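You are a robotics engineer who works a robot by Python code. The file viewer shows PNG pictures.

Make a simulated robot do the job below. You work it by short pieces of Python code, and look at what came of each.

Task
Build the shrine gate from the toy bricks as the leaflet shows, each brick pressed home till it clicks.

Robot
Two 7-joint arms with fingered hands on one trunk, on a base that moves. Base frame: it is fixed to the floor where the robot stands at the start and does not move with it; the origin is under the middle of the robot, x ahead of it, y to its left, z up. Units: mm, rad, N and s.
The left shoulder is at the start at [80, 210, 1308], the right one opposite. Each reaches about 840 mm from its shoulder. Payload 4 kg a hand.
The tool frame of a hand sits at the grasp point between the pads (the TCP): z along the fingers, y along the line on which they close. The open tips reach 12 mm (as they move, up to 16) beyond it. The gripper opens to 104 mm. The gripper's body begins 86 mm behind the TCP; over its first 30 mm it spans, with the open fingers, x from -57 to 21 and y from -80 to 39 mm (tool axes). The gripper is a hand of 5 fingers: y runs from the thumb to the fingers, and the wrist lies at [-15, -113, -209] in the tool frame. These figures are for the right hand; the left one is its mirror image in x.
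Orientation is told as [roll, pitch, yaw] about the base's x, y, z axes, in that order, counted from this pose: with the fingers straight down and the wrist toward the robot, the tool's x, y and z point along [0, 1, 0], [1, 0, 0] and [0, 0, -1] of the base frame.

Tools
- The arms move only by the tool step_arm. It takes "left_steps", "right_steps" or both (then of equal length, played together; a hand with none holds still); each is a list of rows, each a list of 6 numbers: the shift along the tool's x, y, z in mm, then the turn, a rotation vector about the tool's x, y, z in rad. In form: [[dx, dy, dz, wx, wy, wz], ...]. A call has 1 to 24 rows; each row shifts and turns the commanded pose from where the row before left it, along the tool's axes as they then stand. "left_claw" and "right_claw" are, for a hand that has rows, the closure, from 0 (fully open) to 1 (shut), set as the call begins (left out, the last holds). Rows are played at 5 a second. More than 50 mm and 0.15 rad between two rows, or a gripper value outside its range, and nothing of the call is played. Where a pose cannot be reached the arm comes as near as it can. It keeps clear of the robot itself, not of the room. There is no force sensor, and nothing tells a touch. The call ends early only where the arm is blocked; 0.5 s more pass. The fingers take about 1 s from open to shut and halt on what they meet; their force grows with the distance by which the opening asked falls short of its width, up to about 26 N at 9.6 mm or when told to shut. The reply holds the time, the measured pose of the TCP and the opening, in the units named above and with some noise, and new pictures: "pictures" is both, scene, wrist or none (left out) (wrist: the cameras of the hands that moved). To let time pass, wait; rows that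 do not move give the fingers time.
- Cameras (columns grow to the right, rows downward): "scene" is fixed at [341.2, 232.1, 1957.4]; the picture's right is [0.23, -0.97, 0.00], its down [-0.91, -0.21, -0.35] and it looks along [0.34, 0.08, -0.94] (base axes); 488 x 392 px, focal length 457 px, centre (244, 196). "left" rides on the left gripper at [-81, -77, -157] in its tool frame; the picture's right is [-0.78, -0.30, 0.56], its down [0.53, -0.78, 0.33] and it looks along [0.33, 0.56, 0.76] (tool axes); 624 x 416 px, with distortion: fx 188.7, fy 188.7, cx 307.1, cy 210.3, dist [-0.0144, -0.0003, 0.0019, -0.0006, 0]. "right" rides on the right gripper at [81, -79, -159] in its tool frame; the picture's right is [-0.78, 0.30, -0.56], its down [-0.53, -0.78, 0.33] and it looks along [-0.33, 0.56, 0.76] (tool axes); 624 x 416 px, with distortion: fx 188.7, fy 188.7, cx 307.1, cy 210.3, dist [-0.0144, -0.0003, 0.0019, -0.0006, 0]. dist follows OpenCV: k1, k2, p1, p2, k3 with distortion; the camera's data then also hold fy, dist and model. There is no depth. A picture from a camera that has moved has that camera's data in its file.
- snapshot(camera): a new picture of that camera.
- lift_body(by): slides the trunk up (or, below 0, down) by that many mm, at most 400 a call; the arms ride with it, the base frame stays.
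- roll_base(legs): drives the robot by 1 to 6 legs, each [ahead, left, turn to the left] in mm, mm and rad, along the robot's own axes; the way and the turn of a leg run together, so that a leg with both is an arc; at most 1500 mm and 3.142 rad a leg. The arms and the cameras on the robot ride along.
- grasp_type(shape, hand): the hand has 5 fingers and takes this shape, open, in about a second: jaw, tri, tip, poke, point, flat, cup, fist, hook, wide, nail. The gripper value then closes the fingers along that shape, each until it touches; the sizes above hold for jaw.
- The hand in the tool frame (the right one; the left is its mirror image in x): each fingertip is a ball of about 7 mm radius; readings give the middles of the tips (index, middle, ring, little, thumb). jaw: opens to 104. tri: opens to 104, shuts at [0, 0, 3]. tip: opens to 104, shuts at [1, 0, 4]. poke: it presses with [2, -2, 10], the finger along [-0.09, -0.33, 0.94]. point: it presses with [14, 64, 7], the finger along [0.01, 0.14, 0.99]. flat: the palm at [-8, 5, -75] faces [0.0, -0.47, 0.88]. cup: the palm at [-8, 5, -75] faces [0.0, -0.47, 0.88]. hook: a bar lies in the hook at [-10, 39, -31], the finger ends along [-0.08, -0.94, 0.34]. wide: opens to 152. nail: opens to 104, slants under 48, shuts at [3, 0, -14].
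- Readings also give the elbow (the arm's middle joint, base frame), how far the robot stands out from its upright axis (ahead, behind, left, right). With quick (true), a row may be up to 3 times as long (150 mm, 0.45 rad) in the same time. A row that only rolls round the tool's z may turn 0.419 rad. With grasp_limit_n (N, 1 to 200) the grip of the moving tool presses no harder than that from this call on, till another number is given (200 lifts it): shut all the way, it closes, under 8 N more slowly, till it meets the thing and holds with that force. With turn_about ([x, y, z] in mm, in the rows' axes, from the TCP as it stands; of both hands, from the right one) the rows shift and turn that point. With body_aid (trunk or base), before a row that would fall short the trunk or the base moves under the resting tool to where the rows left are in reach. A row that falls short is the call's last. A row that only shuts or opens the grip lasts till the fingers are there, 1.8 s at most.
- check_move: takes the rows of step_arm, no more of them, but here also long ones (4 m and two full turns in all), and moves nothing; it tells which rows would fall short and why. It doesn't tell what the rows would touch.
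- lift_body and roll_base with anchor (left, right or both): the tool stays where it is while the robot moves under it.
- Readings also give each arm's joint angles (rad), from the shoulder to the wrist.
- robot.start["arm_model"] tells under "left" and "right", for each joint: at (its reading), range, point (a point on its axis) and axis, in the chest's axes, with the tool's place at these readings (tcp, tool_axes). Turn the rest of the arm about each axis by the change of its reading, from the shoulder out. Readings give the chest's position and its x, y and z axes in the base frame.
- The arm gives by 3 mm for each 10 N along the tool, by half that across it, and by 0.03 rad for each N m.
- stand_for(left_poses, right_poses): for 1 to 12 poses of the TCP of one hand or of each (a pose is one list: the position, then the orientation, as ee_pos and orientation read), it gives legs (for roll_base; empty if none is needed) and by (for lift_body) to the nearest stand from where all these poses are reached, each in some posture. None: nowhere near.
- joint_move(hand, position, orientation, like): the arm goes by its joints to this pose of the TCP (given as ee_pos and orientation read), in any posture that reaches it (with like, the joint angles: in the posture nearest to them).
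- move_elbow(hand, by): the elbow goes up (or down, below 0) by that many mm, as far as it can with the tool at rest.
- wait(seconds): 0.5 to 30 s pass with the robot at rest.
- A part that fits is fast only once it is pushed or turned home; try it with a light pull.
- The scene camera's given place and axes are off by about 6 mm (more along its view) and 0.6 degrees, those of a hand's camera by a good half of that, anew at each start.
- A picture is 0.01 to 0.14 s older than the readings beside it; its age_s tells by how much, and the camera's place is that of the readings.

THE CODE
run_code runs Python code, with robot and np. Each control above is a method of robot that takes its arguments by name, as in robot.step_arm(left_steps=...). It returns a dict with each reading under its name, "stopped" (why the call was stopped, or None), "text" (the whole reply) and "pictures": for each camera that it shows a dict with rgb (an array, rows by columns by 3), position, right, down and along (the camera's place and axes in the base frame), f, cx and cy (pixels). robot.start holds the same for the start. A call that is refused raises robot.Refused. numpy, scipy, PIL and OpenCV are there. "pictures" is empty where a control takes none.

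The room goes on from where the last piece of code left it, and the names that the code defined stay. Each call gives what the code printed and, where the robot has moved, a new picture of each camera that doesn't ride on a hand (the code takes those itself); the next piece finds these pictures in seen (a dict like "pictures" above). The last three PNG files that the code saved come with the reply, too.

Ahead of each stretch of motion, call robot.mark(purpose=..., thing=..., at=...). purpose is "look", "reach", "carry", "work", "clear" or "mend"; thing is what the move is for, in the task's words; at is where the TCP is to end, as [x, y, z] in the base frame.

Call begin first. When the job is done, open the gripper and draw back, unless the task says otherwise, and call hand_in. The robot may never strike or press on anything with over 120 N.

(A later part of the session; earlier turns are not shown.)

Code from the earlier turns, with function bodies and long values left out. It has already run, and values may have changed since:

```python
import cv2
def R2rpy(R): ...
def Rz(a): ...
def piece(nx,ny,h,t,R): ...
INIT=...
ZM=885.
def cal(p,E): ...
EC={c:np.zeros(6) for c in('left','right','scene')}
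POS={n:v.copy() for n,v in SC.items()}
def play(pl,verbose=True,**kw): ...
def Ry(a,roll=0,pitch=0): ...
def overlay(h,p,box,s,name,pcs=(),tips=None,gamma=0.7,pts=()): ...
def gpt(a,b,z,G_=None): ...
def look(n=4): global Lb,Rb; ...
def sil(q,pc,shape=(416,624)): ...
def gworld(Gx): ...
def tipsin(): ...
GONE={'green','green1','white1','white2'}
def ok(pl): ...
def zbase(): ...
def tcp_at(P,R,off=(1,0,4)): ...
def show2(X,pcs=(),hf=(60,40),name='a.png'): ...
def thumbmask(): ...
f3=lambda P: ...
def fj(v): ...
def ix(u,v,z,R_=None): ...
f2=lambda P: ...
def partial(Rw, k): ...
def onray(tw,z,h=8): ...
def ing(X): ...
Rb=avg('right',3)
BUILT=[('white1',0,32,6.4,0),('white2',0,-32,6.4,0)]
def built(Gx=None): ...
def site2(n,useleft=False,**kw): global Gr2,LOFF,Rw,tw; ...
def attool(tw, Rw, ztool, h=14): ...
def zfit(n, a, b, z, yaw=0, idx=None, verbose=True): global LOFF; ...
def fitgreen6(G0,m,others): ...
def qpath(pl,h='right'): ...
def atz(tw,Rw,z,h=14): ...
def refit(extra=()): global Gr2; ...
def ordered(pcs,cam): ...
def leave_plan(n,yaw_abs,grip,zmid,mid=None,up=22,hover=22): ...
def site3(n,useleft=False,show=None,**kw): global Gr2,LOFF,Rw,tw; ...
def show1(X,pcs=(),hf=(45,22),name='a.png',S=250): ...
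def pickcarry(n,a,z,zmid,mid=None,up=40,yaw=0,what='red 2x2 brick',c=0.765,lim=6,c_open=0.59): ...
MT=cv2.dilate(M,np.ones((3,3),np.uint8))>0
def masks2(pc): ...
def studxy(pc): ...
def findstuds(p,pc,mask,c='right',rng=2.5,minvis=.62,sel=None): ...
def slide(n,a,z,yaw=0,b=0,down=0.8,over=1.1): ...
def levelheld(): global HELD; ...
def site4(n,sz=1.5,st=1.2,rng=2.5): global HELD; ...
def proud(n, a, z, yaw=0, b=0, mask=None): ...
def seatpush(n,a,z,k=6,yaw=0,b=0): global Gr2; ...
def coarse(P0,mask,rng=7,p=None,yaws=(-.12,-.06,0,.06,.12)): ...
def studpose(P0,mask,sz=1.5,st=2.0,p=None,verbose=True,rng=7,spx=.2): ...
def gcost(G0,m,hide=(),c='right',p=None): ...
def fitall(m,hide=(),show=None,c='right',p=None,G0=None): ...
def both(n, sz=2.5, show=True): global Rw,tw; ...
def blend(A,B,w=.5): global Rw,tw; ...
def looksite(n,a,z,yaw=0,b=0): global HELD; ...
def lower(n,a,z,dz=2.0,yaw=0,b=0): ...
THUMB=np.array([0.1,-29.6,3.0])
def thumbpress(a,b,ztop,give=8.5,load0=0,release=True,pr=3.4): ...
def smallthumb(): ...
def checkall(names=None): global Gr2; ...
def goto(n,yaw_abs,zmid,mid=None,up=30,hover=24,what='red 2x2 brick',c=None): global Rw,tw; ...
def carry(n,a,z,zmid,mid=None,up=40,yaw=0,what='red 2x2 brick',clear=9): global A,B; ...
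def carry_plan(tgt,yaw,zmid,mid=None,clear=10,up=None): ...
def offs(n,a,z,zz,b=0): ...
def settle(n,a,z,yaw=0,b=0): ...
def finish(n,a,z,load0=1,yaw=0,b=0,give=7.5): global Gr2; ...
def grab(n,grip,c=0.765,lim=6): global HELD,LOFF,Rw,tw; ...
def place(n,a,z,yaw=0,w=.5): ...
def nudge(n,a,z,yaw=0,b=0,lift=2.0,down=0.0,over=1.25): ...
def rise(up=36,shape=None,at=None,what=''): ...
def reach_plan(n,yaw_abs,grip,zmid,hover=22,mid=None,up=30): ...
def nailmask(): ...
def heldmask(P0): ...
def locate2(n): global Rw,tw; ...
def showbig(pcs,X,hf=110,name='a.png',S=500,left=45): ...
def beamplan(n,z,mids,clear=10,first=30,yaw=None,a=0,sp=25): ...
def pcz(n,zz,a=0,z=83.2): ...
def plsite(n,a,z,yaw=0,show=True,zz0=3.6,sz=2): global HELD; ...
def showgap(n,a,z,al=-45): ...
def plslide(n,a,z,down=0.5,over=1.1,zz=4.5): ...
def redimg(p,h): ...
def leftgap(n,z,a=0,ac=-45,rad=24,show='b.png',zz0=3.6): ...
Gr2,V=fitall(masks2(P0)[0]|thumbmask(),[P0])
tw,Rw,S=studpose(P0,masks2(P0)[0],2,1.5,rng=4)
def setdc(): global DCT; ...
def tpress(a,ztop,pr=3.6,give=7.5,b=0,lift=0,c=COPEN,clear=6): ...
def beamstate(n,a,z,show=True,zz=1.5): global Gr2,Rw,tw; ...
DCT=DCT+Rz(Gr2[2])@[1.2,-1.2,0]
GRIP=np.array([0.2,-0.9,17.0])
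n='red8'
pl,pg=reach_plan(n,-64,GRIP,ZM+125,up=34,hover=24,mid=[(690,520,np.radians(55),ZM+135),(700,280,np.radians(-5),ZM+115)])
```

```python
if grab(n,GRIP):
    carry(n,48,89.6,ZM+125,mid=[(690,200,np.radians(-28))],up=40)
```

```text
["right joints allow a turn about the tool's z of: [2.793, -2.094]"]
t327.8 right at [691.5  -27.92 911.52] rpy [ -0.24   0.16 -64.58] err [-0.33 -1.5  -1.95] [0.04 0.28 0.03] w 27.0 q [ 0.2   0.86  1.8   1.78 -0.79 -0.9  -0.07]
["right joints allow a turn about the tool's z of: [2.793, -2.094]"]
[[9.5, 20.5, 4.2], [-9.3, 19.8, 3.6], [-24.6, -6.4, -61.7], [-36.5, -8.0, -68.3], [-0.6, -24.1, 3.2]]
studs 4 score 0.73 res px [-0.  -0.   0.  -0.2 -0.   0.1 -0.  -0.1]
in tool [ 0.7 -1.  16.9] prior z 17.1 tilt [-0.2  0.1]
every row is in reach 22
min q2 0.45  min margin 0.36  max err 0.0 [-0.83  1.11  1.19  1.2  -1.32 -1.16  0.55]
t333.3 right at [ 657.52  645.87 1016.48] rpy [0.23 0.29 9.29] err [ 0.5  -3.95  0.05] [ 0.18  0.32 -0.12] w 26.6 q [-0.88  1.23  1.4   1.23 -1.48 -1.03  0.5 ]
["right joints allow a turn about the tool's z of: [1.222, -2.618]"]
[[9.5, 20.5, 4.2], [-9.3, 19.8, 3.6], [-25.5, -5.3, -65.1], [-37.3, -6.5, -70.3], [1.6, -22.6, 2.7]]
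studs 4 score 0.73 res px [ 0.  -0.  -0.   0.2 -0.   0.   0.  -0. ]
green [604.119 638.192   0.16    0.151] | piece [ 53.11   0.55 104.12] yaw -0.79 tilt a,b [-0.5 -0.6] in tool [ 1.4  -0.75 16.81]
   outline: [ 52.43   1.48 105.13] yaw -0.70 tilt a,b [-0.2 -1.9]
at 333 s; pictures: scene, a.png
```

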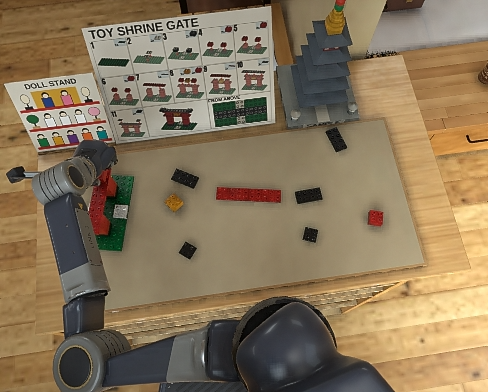

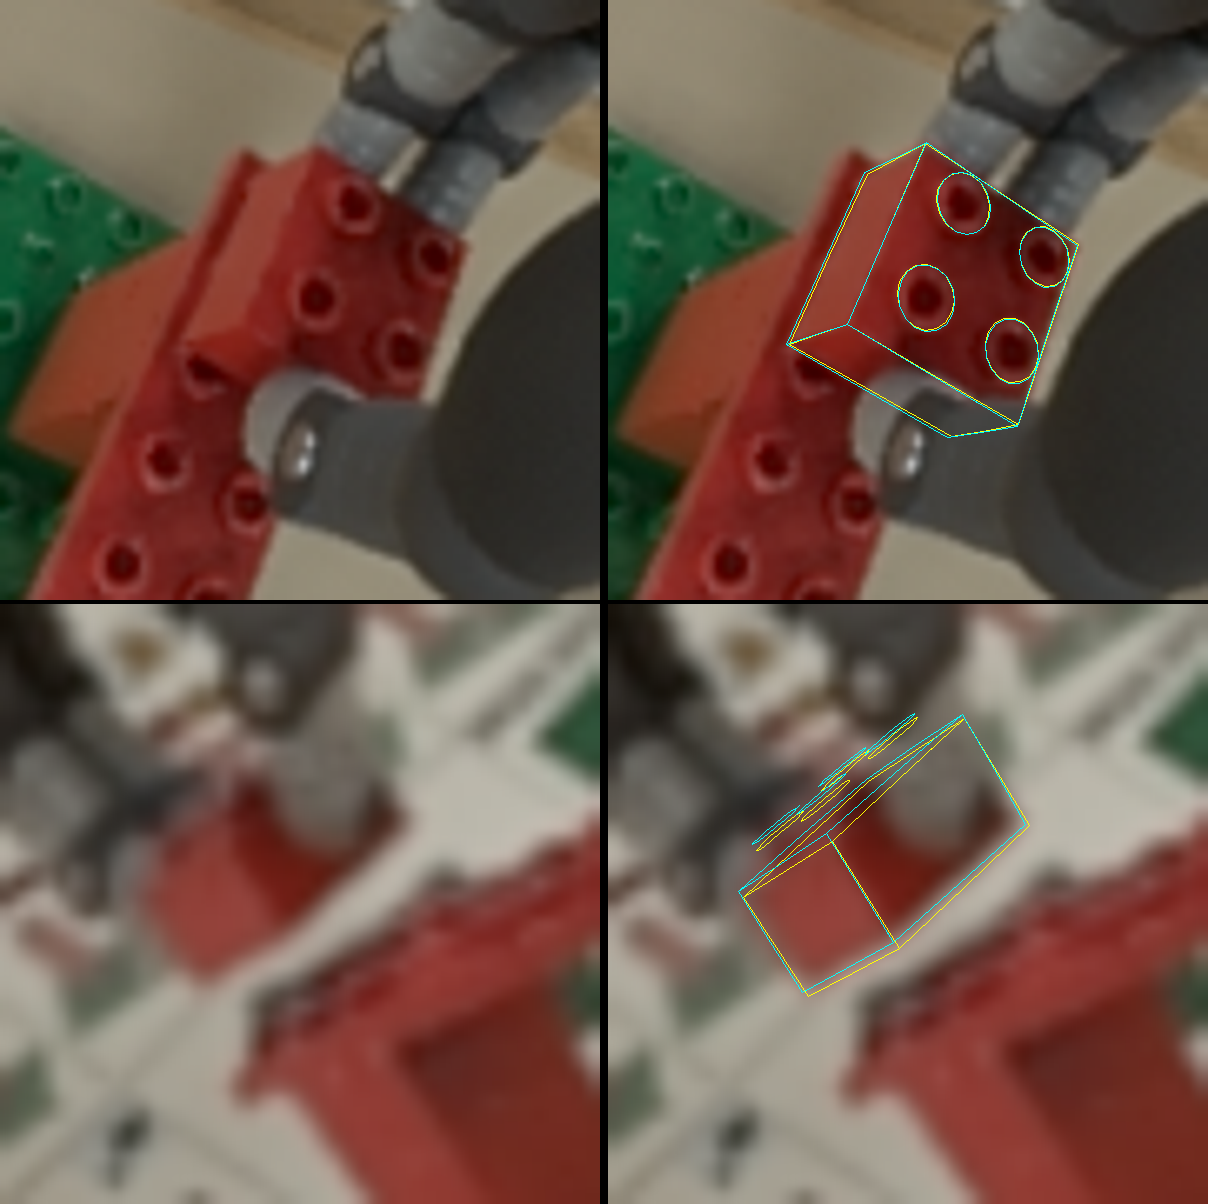

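```python
overlay('right',Rb,(170,150,400,340),5,'b.png',[gworld(Gr2),built()[-1]|{'col':(0,255,255)}])
P0=piece(*INIT[n][:3],tw,Rw); mh=MT|thumbmask()|(cv2.dilate(sil(cal(Rb,EC['right']),P0),np.ones((5,5),np.uint8))>0)
proud('beam1',0,83.2,mask=mh)
```

```text
beam1 proud 0.40 from 13 studs; rest px [ 0.08 -0.12] spread 0.09
at 333 s; pictures: b.png
```

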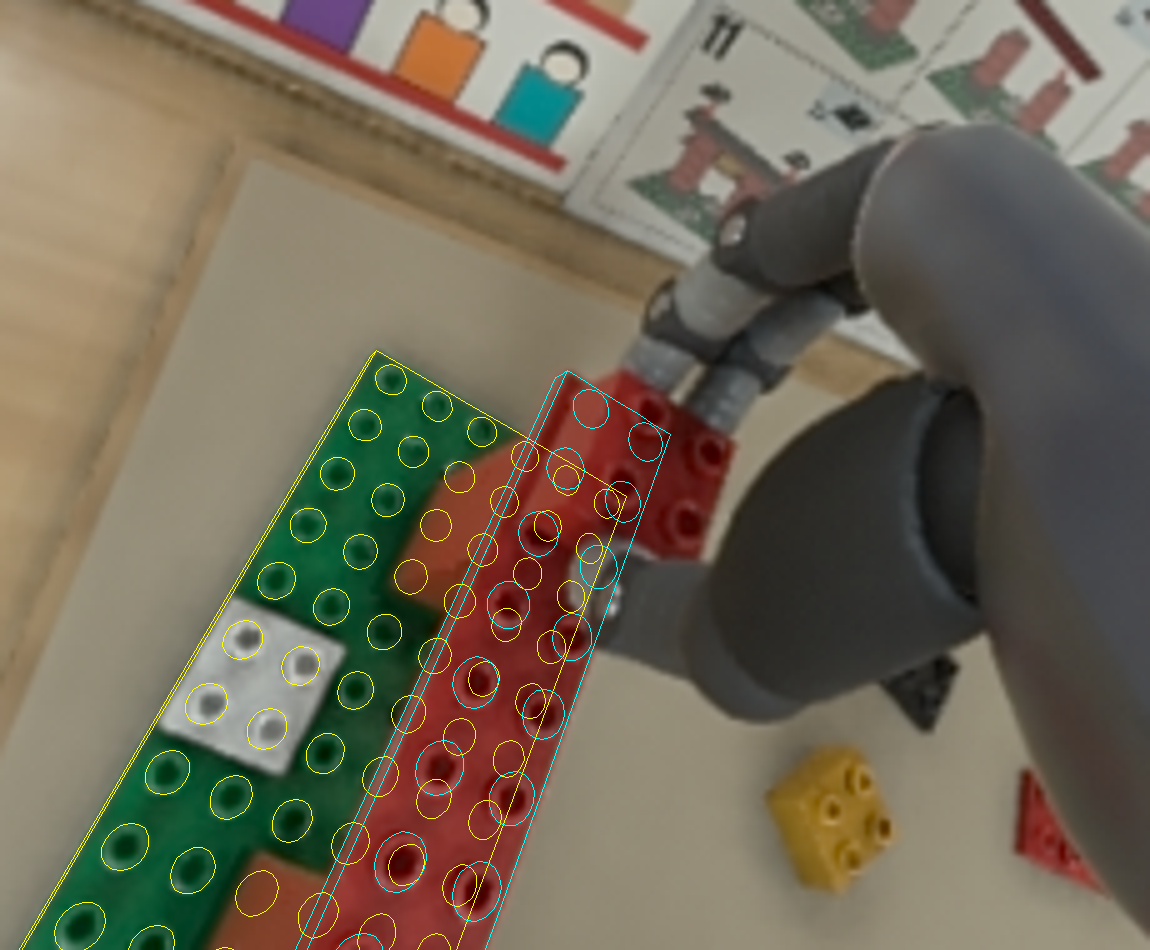

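```python
print(place(n,48,89.6,w=.3))
```

```text
t334.5 right at [ 653.26  646.91 1005.4 ] rpy [-0.65  0.09 10.13] err [ 0.86 -1.64  1.96] [ 0.43 -0.26 -0.03] w 26.5 q [-0.89  1.23  1.42  1.22 -1.5  -1.01  0.51]
["right joints allow a turn about the tool's z of: [1.047, -2.443]"]
[[9.5, 20.5, 4.2], [-9.3, 19.8, 3.6], [-25.5, -5.3, -65.1], [-37.3, -6.5, -70.3], [1.6, -22.6, 2.7]]
studs 4 score 0.72 res px [-0.1 -0.   0.1  0.1  0.1  0.  -0.   0. ]
green [604.721 638.361   0.16    0.624] | piece [47.7   2.22 93.4 ] yaw -0.44 tilt a,b [0.  0.3] in tool [ 1.7  -1.53 15.94]
 if 2.8 proud: [0.21 1.71] if 4.5 proud: [-0.66  2.57]
t335.2 right at [ 652.97  643.82 1003.96] rpy [-1.11  0.48 10.48] err [-0.55 -2.12  1.22] [-0.1   0.04 -0.11] w 26.7 q [-0.89  1.22  1.42  1.22 -1.49 -1.01  0.49]
["right joints allow a turn about the tool's z of: [1.222, -2.618]"]
[[9.5, 20.5, 4.2], [-9.3, 19.8, 3.6], [-25.5, -5.3, -65.1], [-37.3, -6.5, -70.3], [1.6, -22.6, 2.7]]
studs 3 score 0.72 res px [-0.1 -0.   0.   0.   0.  -0. ]
green [603.533 637.816   0.16    0.062] | piece [48.08 -0.35 93.13] yaw -0.05 tilt a,b [-0.1  0.2] in tool [ 1.92 -1.52 15.34]
 if 2.8 proud: [ 0.45 -0.72] if 4.5 proud: [-0.42  0.15]
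t336.0 right at [ 653.7   645.27 1002.27] rpy [-0.96  0.16 10.59] err [ 0.18 -0.67  3.04] [ 0.11 -0.26 -0.  ] w 27.4 q [-0.89  1.22  1.42  1.22 -1.49 -1.01  0.49]
["right joints allow a turn about the tool's z of: [1.222, -2.618]"]
[[9.5, 20.5, 4.2], [-9.3, 19.8, 3.6], [-24.6, -3.6, -65.4], [-37.1, -6.2, -71.0], [1.1, -21.4, 2.9]]
[604.655 639.588   0.161  -0.5  ] went down 1.1 of 3.5
red8 proud 3.88 from 3 studs; rest px [-0.13 -0.91] spread 0.11
t338.8 right at [ 680.49  653.67 1015.6 ] rpy [ 0.27  0.45 10.6 ] err [-0.48  0.38 11.05] [0.19 0.49 0.  ] w 43.7 q [-0.78  1.25  1.4   1.14 -1.48 -1.    0.47]
["right joints allow a turn about the tool's z of: [1.047, -2.269]"]
[[9.0, 28.8, 4.0], [-7.7, 29.3, 4.0], [-25.3, -7.0, -54.9], [-36.8, -7.1, -61.7], [-0.6, -28.6, 2.0]]
[603.546 639.129   0.162   0.123] thumb [ 49.69   0.67 118.29] over the seated top 9.5 give 10.9
red8 proud -1.17 from 2 studs; rest px [0.33 1.14] spread 0.88
False
at 339 s; pictures: scene, a.png
```

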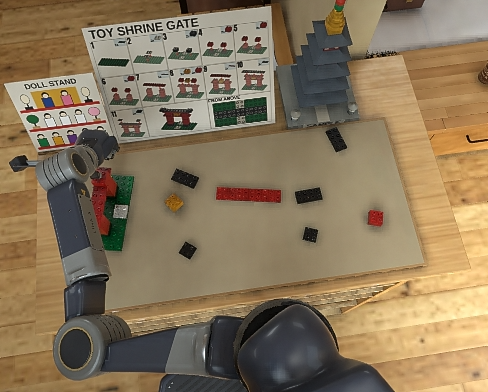

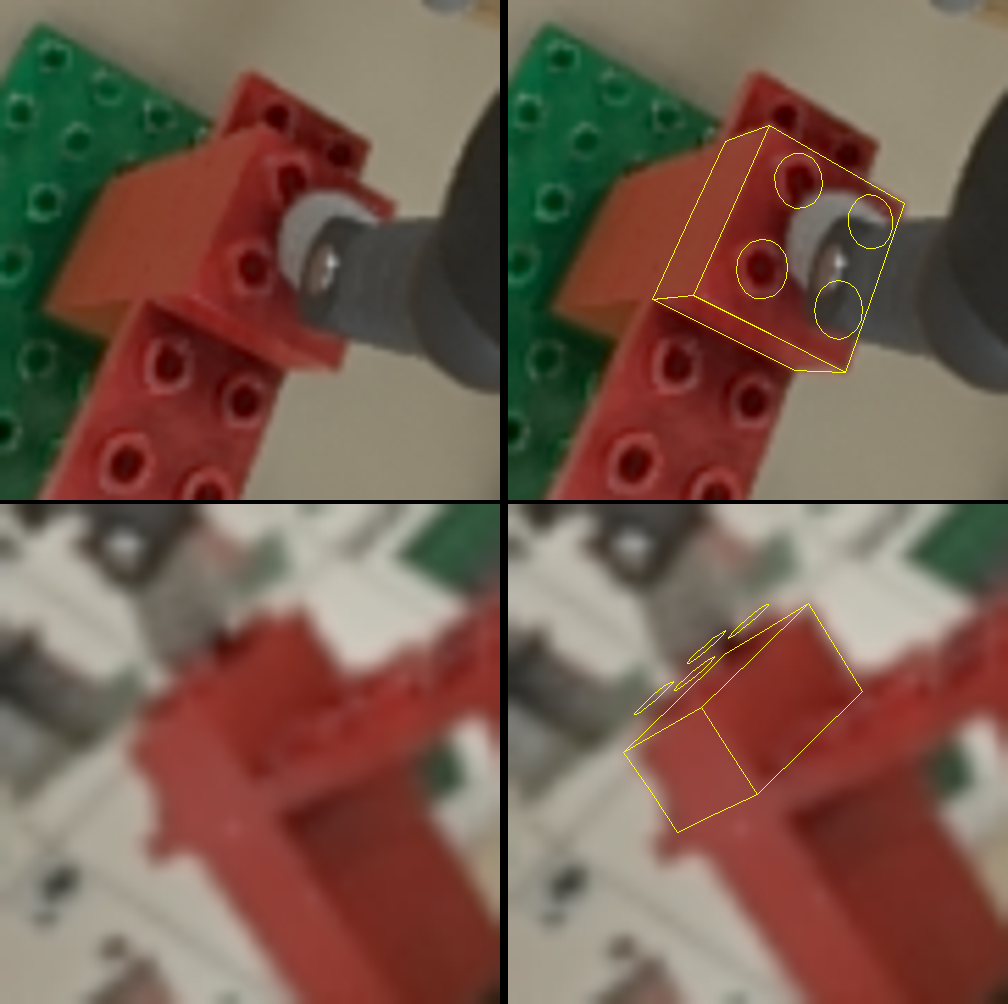

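```python
n='red7'
goto(n,3.7,ZM+135,mid=[(700,480,np.radians(8),ZM+150)],up=34)
```

```text
every row is in reach 21
min q2 0.45  min margin 0.43  max err 0.0 [ 0.74  0.45  1.08  1.69  0.14 -1.55 -0.99]
t344.0 right at [738.34   4.57 935.7 ] rpy [0.15 0.22 3.69] err [ 2.28 -0.97 -1.72] [0.13 0.22 0.04] w 43.7 q [ 0.59  0.83  1.56  1.68 -0.2  -1.54 -1.38]
["right joints allow a turn about the tool's z of: [3.84, -1.92]"]
red7 at [734.73   4.8  894.2 ] normal [ 0. -0.] yaw 3.50 moved [ 0.78  0.92 -1.21] [ 0.   0.  -0.2] rms [4.5] sd [0.19 0.17 0.37] [178, 178, 172]
in tool [ 0.35 -3.43 41.51]
tips in piece [array([32.3,  8.7, 37.4]), array([32.9, -8. , 37.4]), array([-26.3,  -0.9,  38.9])]
at 344 s; pictures: scene, a.png
```

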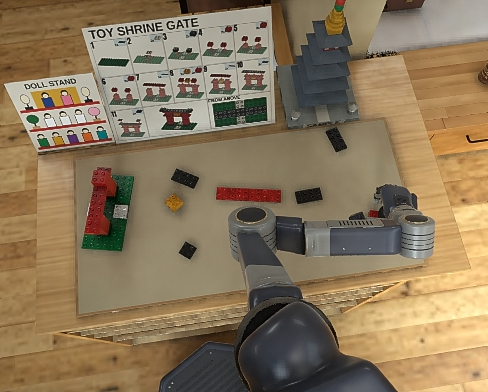

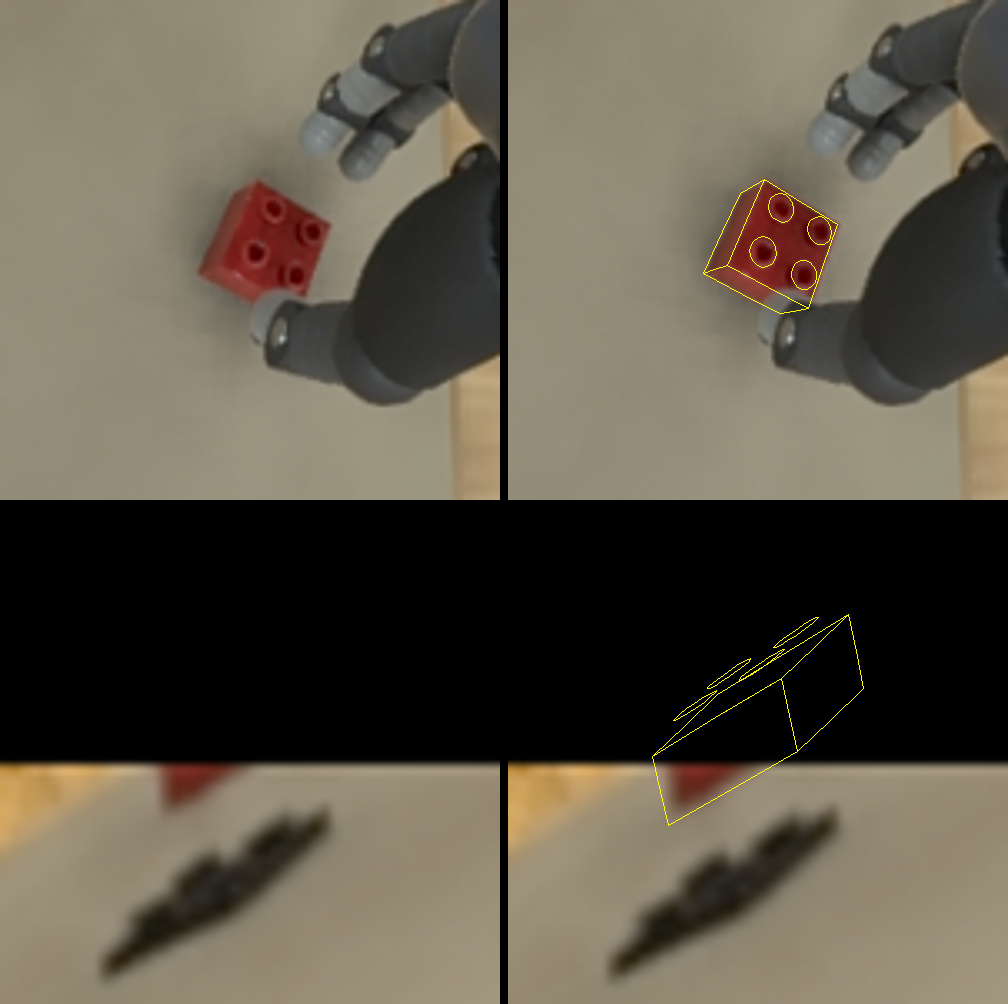

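```python
if grab(n,GRIP):
    carry(n,-48,89.6,ZM+125,mid=[(670,280,np.radians(6))],up=40)
```

```text
["right joints allow a turn about the tool's z of: [1.222, -2.094]"]
t346.9 right at [734.29   3.71 910.89] rpy [0.06 0.16 3.6 ] err [ 0.93 -1.91 -2.02] [0.05 0.16 0.14] w 28.5 q [ 0.58  0.78  1.6   1.64 -0.15 -1.49 -1.4 ]
["right joints allow a turn about the tool's z of: [1.222, -2.094]"]
[[9.5, 18.9, 3.6], [-9.0, 20.0, 3.1], [-24.2, -8.1, -63.3], [-35.5, -7.0, -68.5], [0.5, -23.0, 2.6]]
studs 3 score 0.75 res px [ 0.2 -0.1 -0.4  0.   0.1  0.1]
in tool [-0.8 -1.3 16.4] prior z 16.8 tilt [-0.7  0.7]
every row is in reach 21
min q2 0.05  min margin 0.29  max err 0.0 [-1.15  1.07  1.25  1.39 -1.41 -1.25  0.69]
t352.2 right at [ 558.18  631.74 1017.17] rpy [-0.    0.09  7.82] err [-0.42 -2.43  1.21] [-0.01  0.09  0.16] w 27.4 q [-1.21  1.32  1.57  1.43 -1.69 -1.    0.65]
["right joints allow a turn about the tool's z of: [1.745, -3.491]"]
[[9.5, 18.9, 3.6], [-9.0, 20.0, 3.6], [-24.6, -5.1, -65.7], [-37.4, -4.9, -71.4], [0.5, -23.0, 2.6]]
studs 3 score 0.74 res px [-0.1 -0.1 -0.  -0.1  0.   0.2]
green [604.195 638.67    0.159  -0.274] | piece [-48.49   0.52 107.3 ] yaw -0.23 tilt a,b [-0.6  0.2] in tool [ 0.01 -1.93 14.74]
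   outline: [-47.5    0.29 106.24] yaw 0.13 tilt a,b [-2.  -0.8]
at 352 s; pictures: scene, a.png
```

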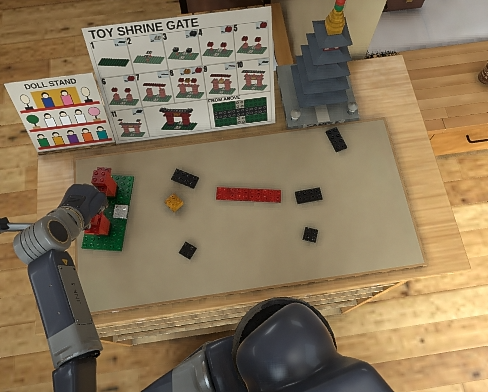

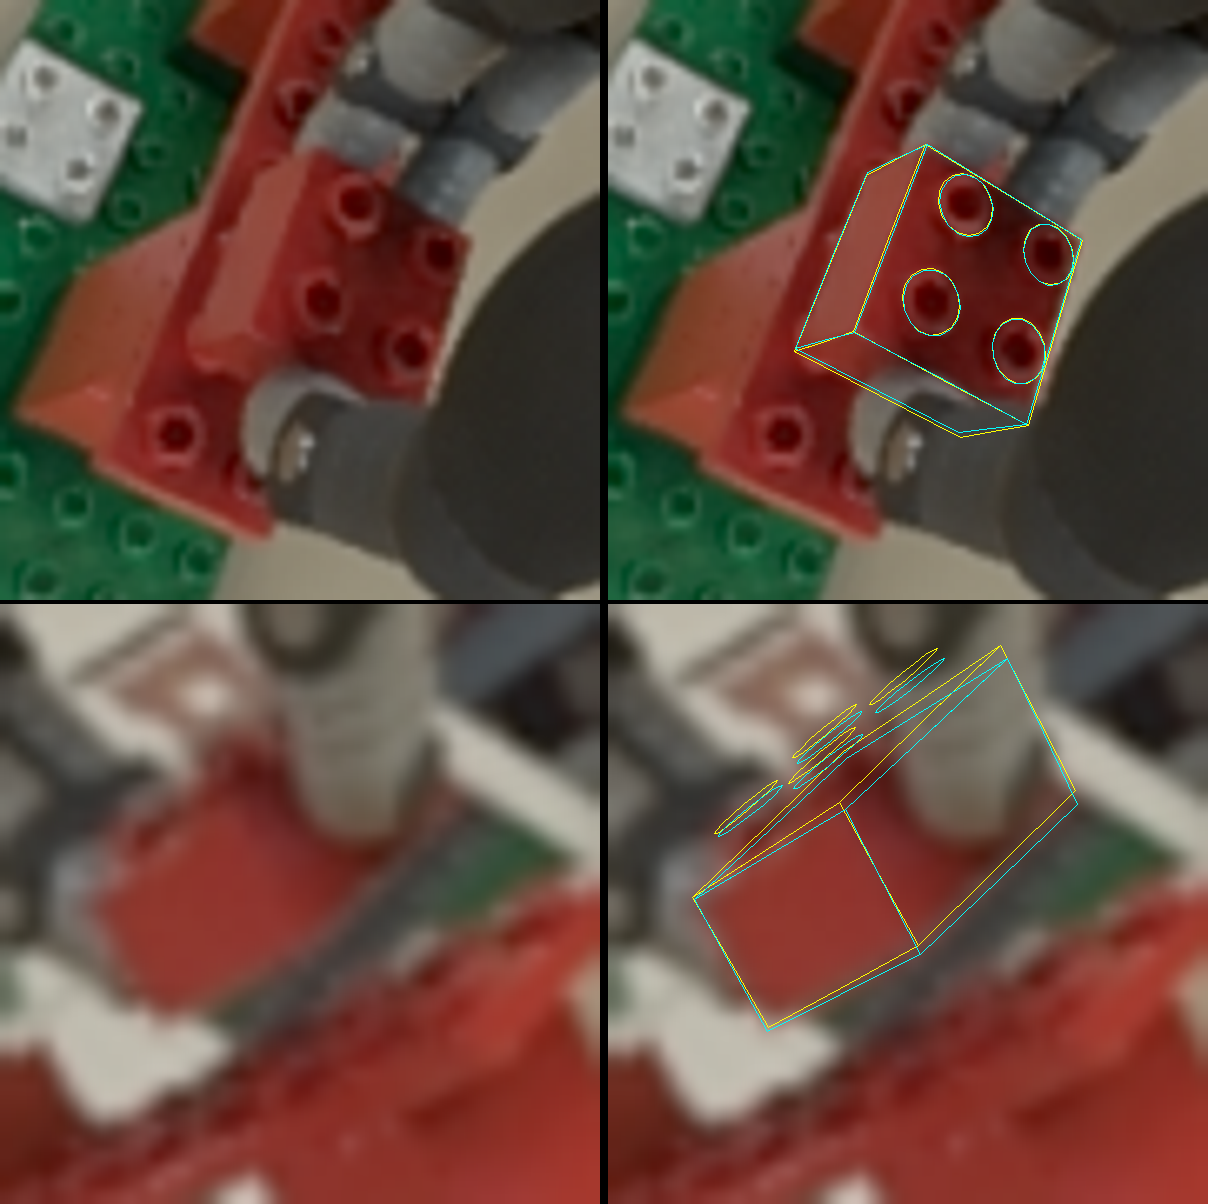

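```python
print(place(n,-48,89.6,w=.5))
```

```text
t353.4 right at [ 559.3   631.14 1002.97] rpy [-0.2   0.98  7.8 ] err [ 0.32 -2.76  2.42] [ 0.17 -0.29  0.09] w 26.8 q [-1.19  1.3   1.6   1.4  -1.68 -0.98  0.66]
["right joints allow a turn about the tool's z of: [1.571, -3.491]"]
[[9.5, 18.9, 3.6], [-8.9, 18.8, 3.9], [-24.6, -5.1, -65.7], [-37.4, -4.9, -71.4], [0.5, -23.0, 2.6]]
studs 3 score 0.72 res px [-0.1 -0.  -0.1 -0.1  0.1  0.1]
green [604.513 638.492   0.158  -0.367] | piece [-47.97  -0.11  93.27] yaw 0.12 tilt a,b [0.3 0. ] in tool [ 0.05 -1.91 14.69]
 if 2.8 proud: [ 0.45 -0.56] if 4.5 proud: [-0.36  0.33]
t354.3 right at [ 559.82  630.56 1002.99] rpy [-0.22  1.14  7.75] err [ 0.83 -3.34  5.94] [ 0.13 -0.14  0.05] w 27.1 q [-1.18  1.3   1.6   1.4  -1.68 -0.98  0.66]
["right joints allow a turn about the tool's z of: [1.745, -3.491]"]
[[8.9, 17.6, 4.4], [-8.9, 18.8, 3.9], [-25.3, -3.7, -65.9], [-37.4, -4.9, -71.4], [-0.6, -23.6, 3.6]]
[604.674 637.482   0.16    0.637] went down 1.0 of 3.5
red7 proud 3.46 from 3 studs; rest px [0.11 0.32] spread 0.21
t357.4 right at [ 586.62  636.52 1015.4 ] rpy [0.44 0.57 7.92] err [ 0.82 -0.52 12.48] [0.36 0.63 0.22] w 43.3 q [-1.1   1.32  1.57  1.37 -1.66 -0.97  0.61]
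["right joints allow a turn about the tool's z of: [1.571, -3.316]"]
[[9.0, 28.5, 4.8], [-8.7, 28.3, 4.2], [-25.4, -7.4, -55.3], [-36.0, -8.1, -62.6], [0.4, -29.2, 2.9]]
[604.437 639.403   0.16   -0.496] thumb [-47.26   1.07 117.88] over the seated top 9.1 give 13.0
red7 proud -0.77 from 1 studs; rest px [-0.02 -0.24] spread 0.00
True
at 357 s; pictures: scene, a.png
```

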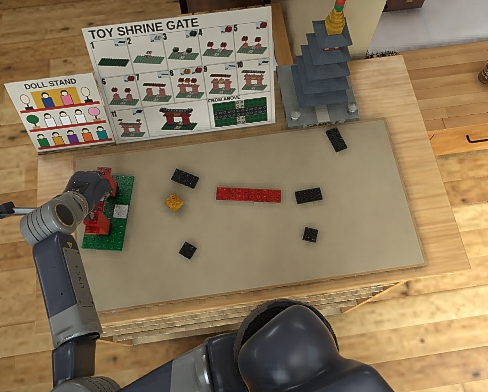

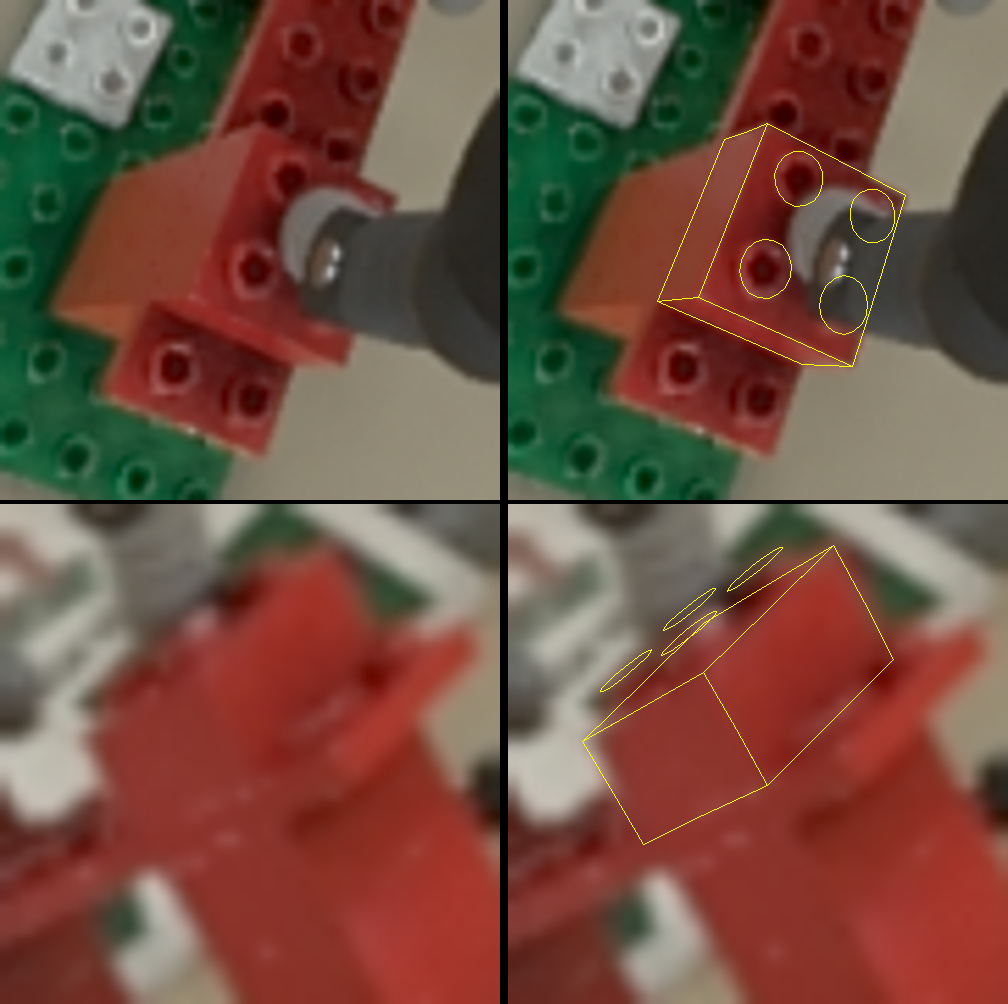

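```python
n='gold'
goto(n,58.6,ZM+135,mid=[(622,555,np.radians(30),ZM+135)],up=34,what='gold 2x2 brick')
```

```text
every row is in reach 13
min q2 0.37  min margin 0.59  max err 0.0 [-0.53  0.37  0.95  1.72  0.05 -1.39 -0.59]
t360.4 right at [665.27 488.33 937.35] rpy [ 0.05  0.12 58.55] err [ 2.09 -2.58 -0.06] [-0.08  0.11 -0.09] w 43.2 q [-0.74  1.1   1.81  1.74 -0.43 -1.25 -1.36]
["right joints allow a turn about the tool's z of: [0.873, -2.269]"]
gold at [661.34 488.04 895.32] normal [-0. -0.] yaw 58.08 moved [-0.01 -0.4  -0.09] [ 0.  -0.  -0.6] rms [4.4] sd [0.22 0.08 0.38] [166, 169, 167]
in tool [ 3.17 -2.21 42.04]
tips in piece [array([30.8,  6. , 37.2]), array([ 30.7, -11.7,  37.7]), array([-28.7,  -3. ,  39. ])]
at 360 s; pictures: scene, a.png
```

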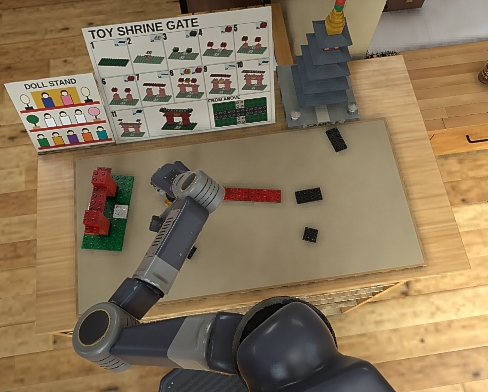

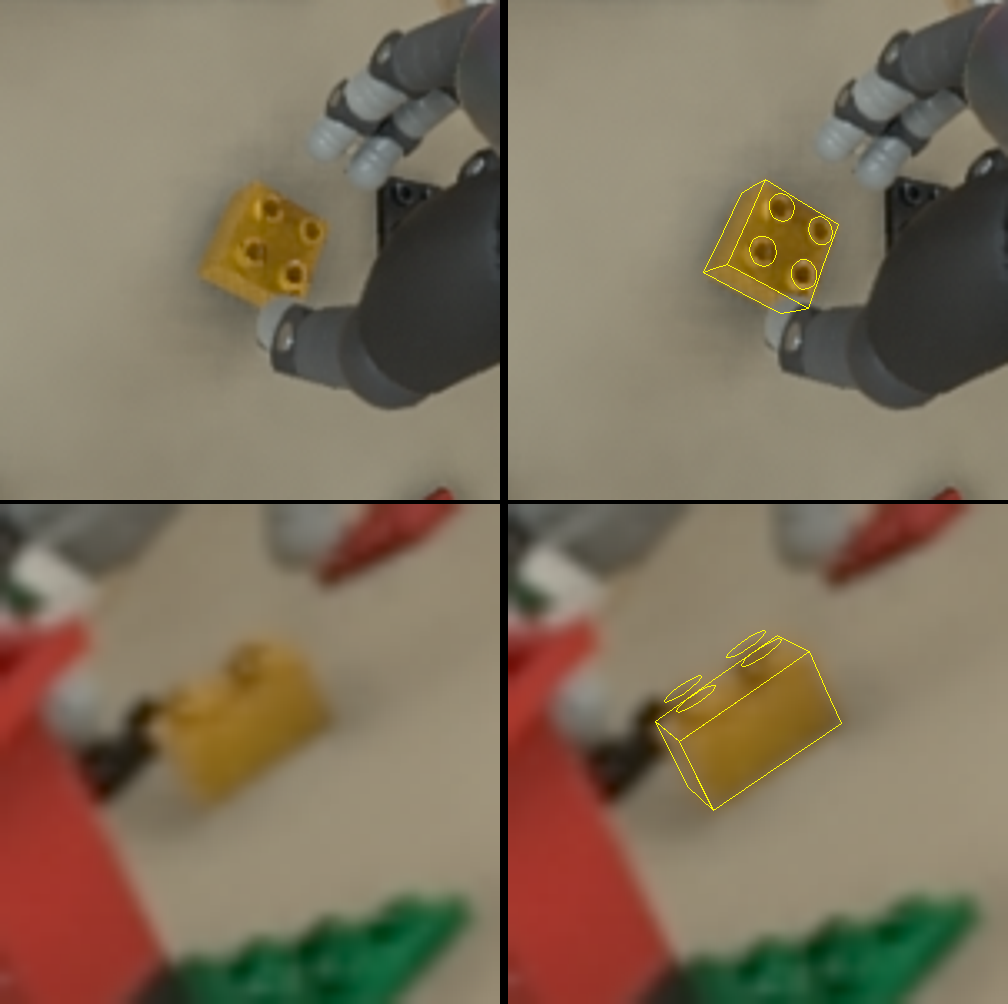

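```python
if grab(n,GRIP):
    carry(n,0,89.6,ZM+142,mid=[(628,545,np.radians(84))],up=60,yaw=np.pi/2,what='gold 2x2 brick')
```

```text
["right joints allow a turn about the tool's z of: [1.047, -2.443]"]
t363.2 right at [660.32 488.79 912.31] rpy [-0.06  0.12 58.35] err [ 0.43 -2.49 -0.07] [-0.14  0.01  0.18] w 26.6 q [-0.76  1.06  1.86  1.7  -0.38 -1.19 -1.38]
["right joints allow a turn about the tool's z of: [1.047, -2.443]"]
[[9.0, 20.1, 4.3], [-9.0, 19.7, 3.8], [-24.4, -7.6, -62.7], [-36.1, -6.4, -67.8], [0.4, -22.0, 3.1]]
studs 3 score 0.81 res px [-0.2  0.1  0.1 -0.1  0.   0. ]
in tool [-1.1 -1.1 17.2] prior z 17.0 tilt [0.6 0.3]
every row is in reach 13
min q2 0.42  min margin 0.31  max err 0.0 [ 0.64  1.09 -1.26  1.36  1.17 -1.11 -0.24]
t366.2 right at [ 606.32  640.88 1016.77] rpy [-0.01 -0.19 97.93] err [ 1.9  -1.22  0.09] [0.19 0.01 0.19] w 27.7 q [-0.7   1.27  1.5   1.36 -0.61 -1.51 -1.49]
["right joints allow a turn about the tool's z of: [2.967, -1.396]"]
[[9.0, 20.1, 4.3], [-9.1, 20.9, 2.4], [-25.8, -4.6, -64.9], [-37.2, -5.2, -71.4], [0.4, -22.0, 3.1]]
studs 4 score 0.73 res px [-0.2  0.2  0.1 -0.  -0.   0.  -0.1 -0. ]
green [605.695 640.576   0.159  -0.798] | piece [  1.72   0.02 105.41] yaw -1.15 tilt a,b [-0.9 -1.6] in tool [-1.06 -0.22 16.74]
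   outline: [  2.49  -0.13 105.26] yaw -0.35 tilt a,b [-1.4 -0.2]
at 366 s; pictures: scene, a.png
```

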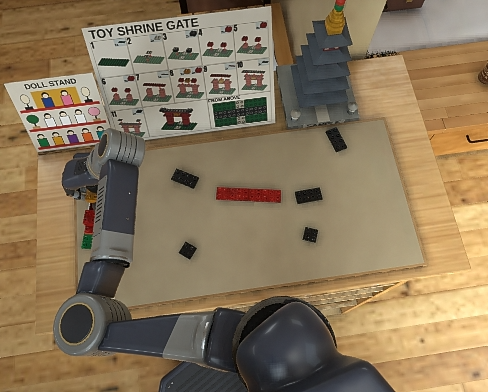

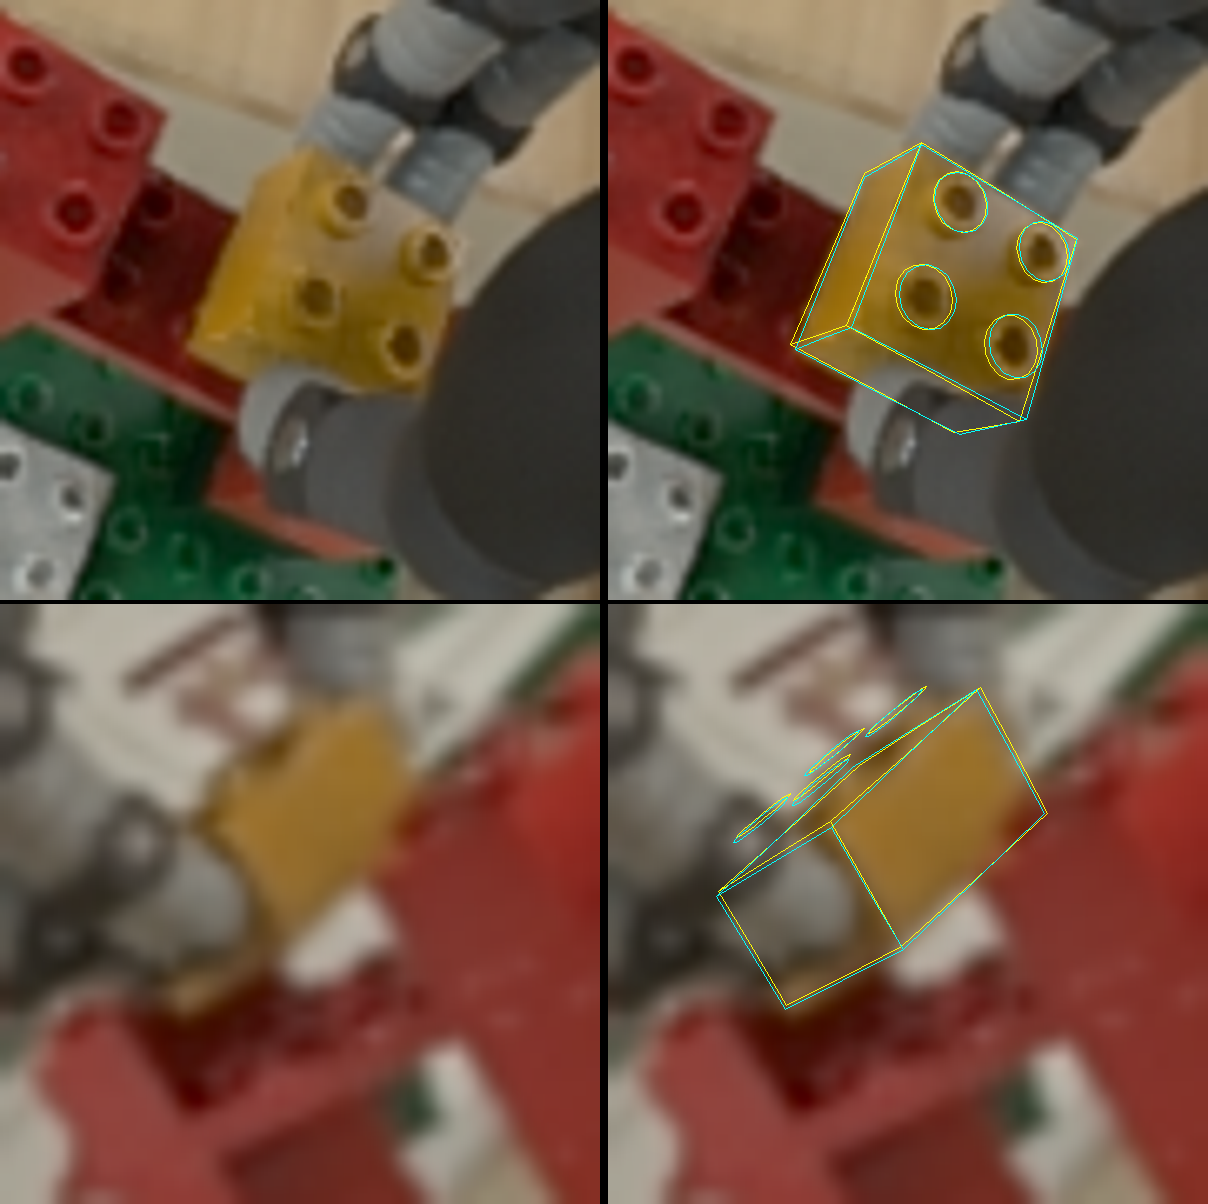

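```python
print(place(n,0,89.6,yaw=np.pi/2,w=.5))
```

```text
t367.5 right at [ 605.21  640.77 1004.56] rpy [ 0.96  0.67 98.7 ] err [ 2.6  -1.35  1.8 ] [ 0.27 -0.11  0.21] w 28.1 q [-0.68  1.25  1.51  1.33 -0.61 -1.51 -1.48]
["right joints allow a turn about the tool's z of: [2.967, -1.396]"]
[[9.0, 20.1, 4.3], [-8.8, 19.9, 3.2], [-25.8, -4.6, -64.9], [-37.2, -5.2, -71.4], [0.4, -22.0, 3.1]]
studs 4 score 0.73 res px [-0.4  0.4  0.2 -0.1  0.   0.  -0.1  0. ]
green [606.228 640.05    0.16   -0.618] | piece [-0.23  0.1  93.4 ] yaw -0.65 tilt a,b [-0.2 -0.4] in tool [-0.95 -0.58 16.36]
 if 2.8 proud: [0.26 0.58] if 4.5 proud: [-0.57 -0.24]
t368.0 right at [ 603.81  641.25 1003.28] rpy [ 0.74  0.5  98.71] err [ 1.2  -0.87  4.03] [ 0.48 -0.29  0.22] w 28.9 q [-0.68  1.25  1.51  1.33 -0.6  -1.5  -1.48]
["right joints allow a turn about the tool's z of: [2.967, -1.396]"]
[[9.0, 20.1, 4.3], [-8.8, 19.9, 3.2], [-25.8, -4.6, -64.9], [-37.2, -5.2, -71.4], [0.4, -22.0, 3.1]]
[605.184 640.586   0.162  -0.655] went down 1.2 of 3.5
gold proud 3.10 from 3 studs; rest px [0.09 0.2 ] spread 0.12
t371.1 right at [ 601.02  670.06 1015.65] rpy [-0.19  0.38 98.39] err [ 1.31 -0.69 12.36] [-0.35 -0.25 -0.11] w 43.9 q [-0.68  1.28  1.47  1.24 -0.64 -1.44 -1.41]
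["right joints allow a turn about the tool's z of: [2.618, -1.222]"]
[[8.4, 28.5, 4.6], [-7.3, 29.1, 3.4], [-25.4, -6.7, -54.7], [-35.8, -8.1, -62.6], [-1.1, -29.7, 2.5]]
[606.055 639.495   0.156  -1.029] thumb [  0.6    1.25 118.97] over the seated top 10.2 give 13.4
gold proud -0.48 from 3 studs; rest px [-0.03  0.21] spread 0.33
True
at 371 s; pictures: scene, a.png
```

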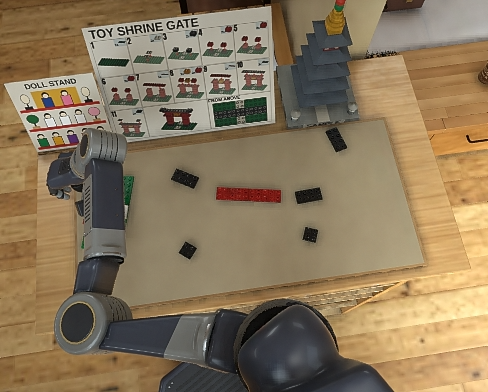

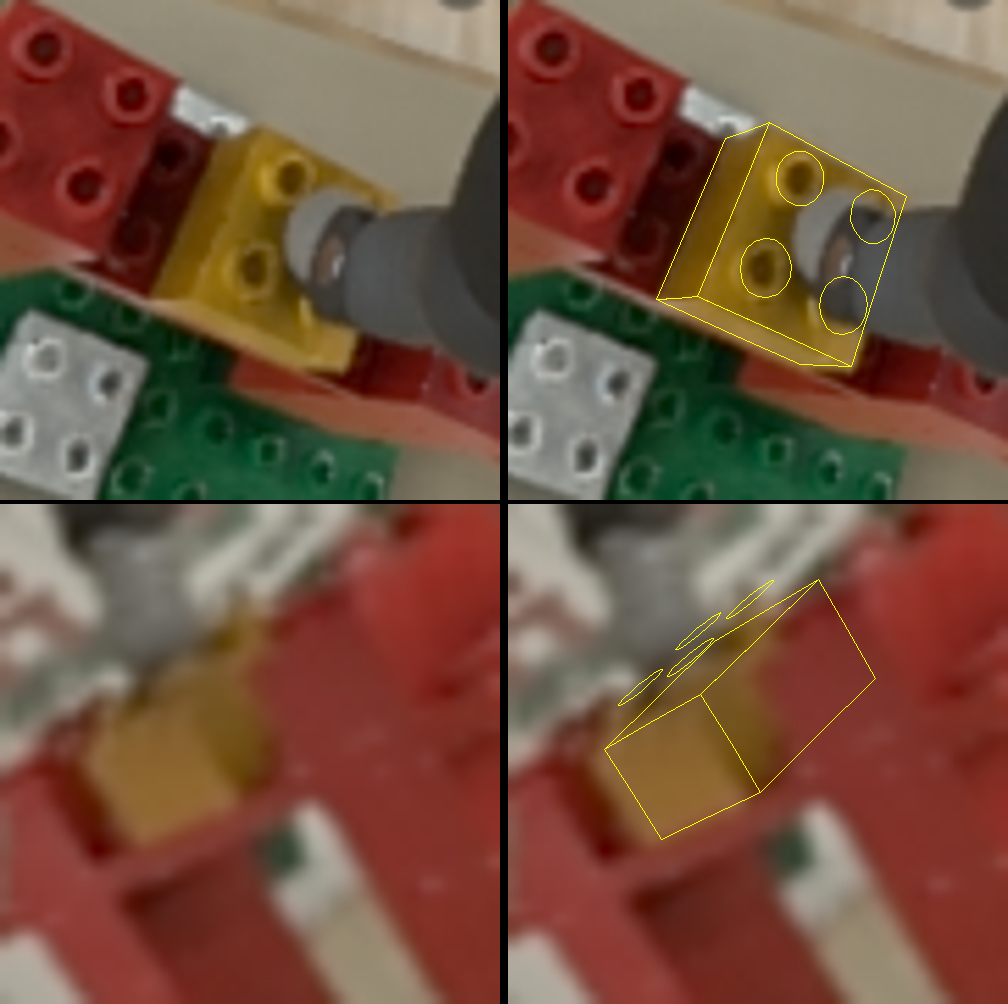

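```python
n='beam2'; NG=np.array([1.2,-0.8,-7.3]); GRIP=NG
rise(36,'nail',at=np.r_[POS[n][:2],ZM-7],what='second red 2x10 beam')
look(); checkall(['red7','red8','gold'])
pl,pg=reach_plan(n,10.5,NG,ZM+135,up=0,hover=20,mid=[(660,500,np.radians(58),ZM+135)]); o=ok(pl); print(o,len(pl['right'])); qpath(pl)
if o.startswith('every'):
    r=play(pl,right_claw=0.60); look(); S=locate2(n); show1(tw,[piece(*INIT[n][:3],tw,Rw)],(75,45))
```

```text
["right joints allow a turn about the tool's z of: [2.793, -1.222]"]
green [605.481 639.268   0.158  -0.803] rms 4.6
no studs seen
red7 proud -0.25 from 4 studs; rest px [0.09 0.09] spread 0.12
gold proud -0.26 from 4 studs; rest px [ 0.   -0.07] spread 0.11
every row is in reach 16
min q2 0.04  min margin 0.55  max err 0.0 [-0.03  0.04  0.59  1.84 -0.12 -1.24  0.15]
t383.0 right at [729.62 314.06 909.38] rpy [ 0.14 -0.06 10.4 ] err [ 1.69 -2.57  0.26] [ 0.15 -0.04 -0.08] w 41.5 q [-0.56  1.03  1.97  1.85 -0.4  -0.96 -0.96]
["right joints allow a turn about the tool's z of: [0.524, -2.618]"]
studs 11 score 0.86 res px [ 0.2  0.1 -0.1 -0.1  0.  -0.  -0.1  0.1  0.  -0.2  0.  -0.1]
beam2 [725.35 314.57 894.98] yaw 100.52 in tool [ 1.23 -4.12 14.39]
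tips in piece [array([ -0.6, -31.3,  28.9]), array([-0.5, 23.6, 29.3])]
at 383 s; pictures: scene, a.png
```

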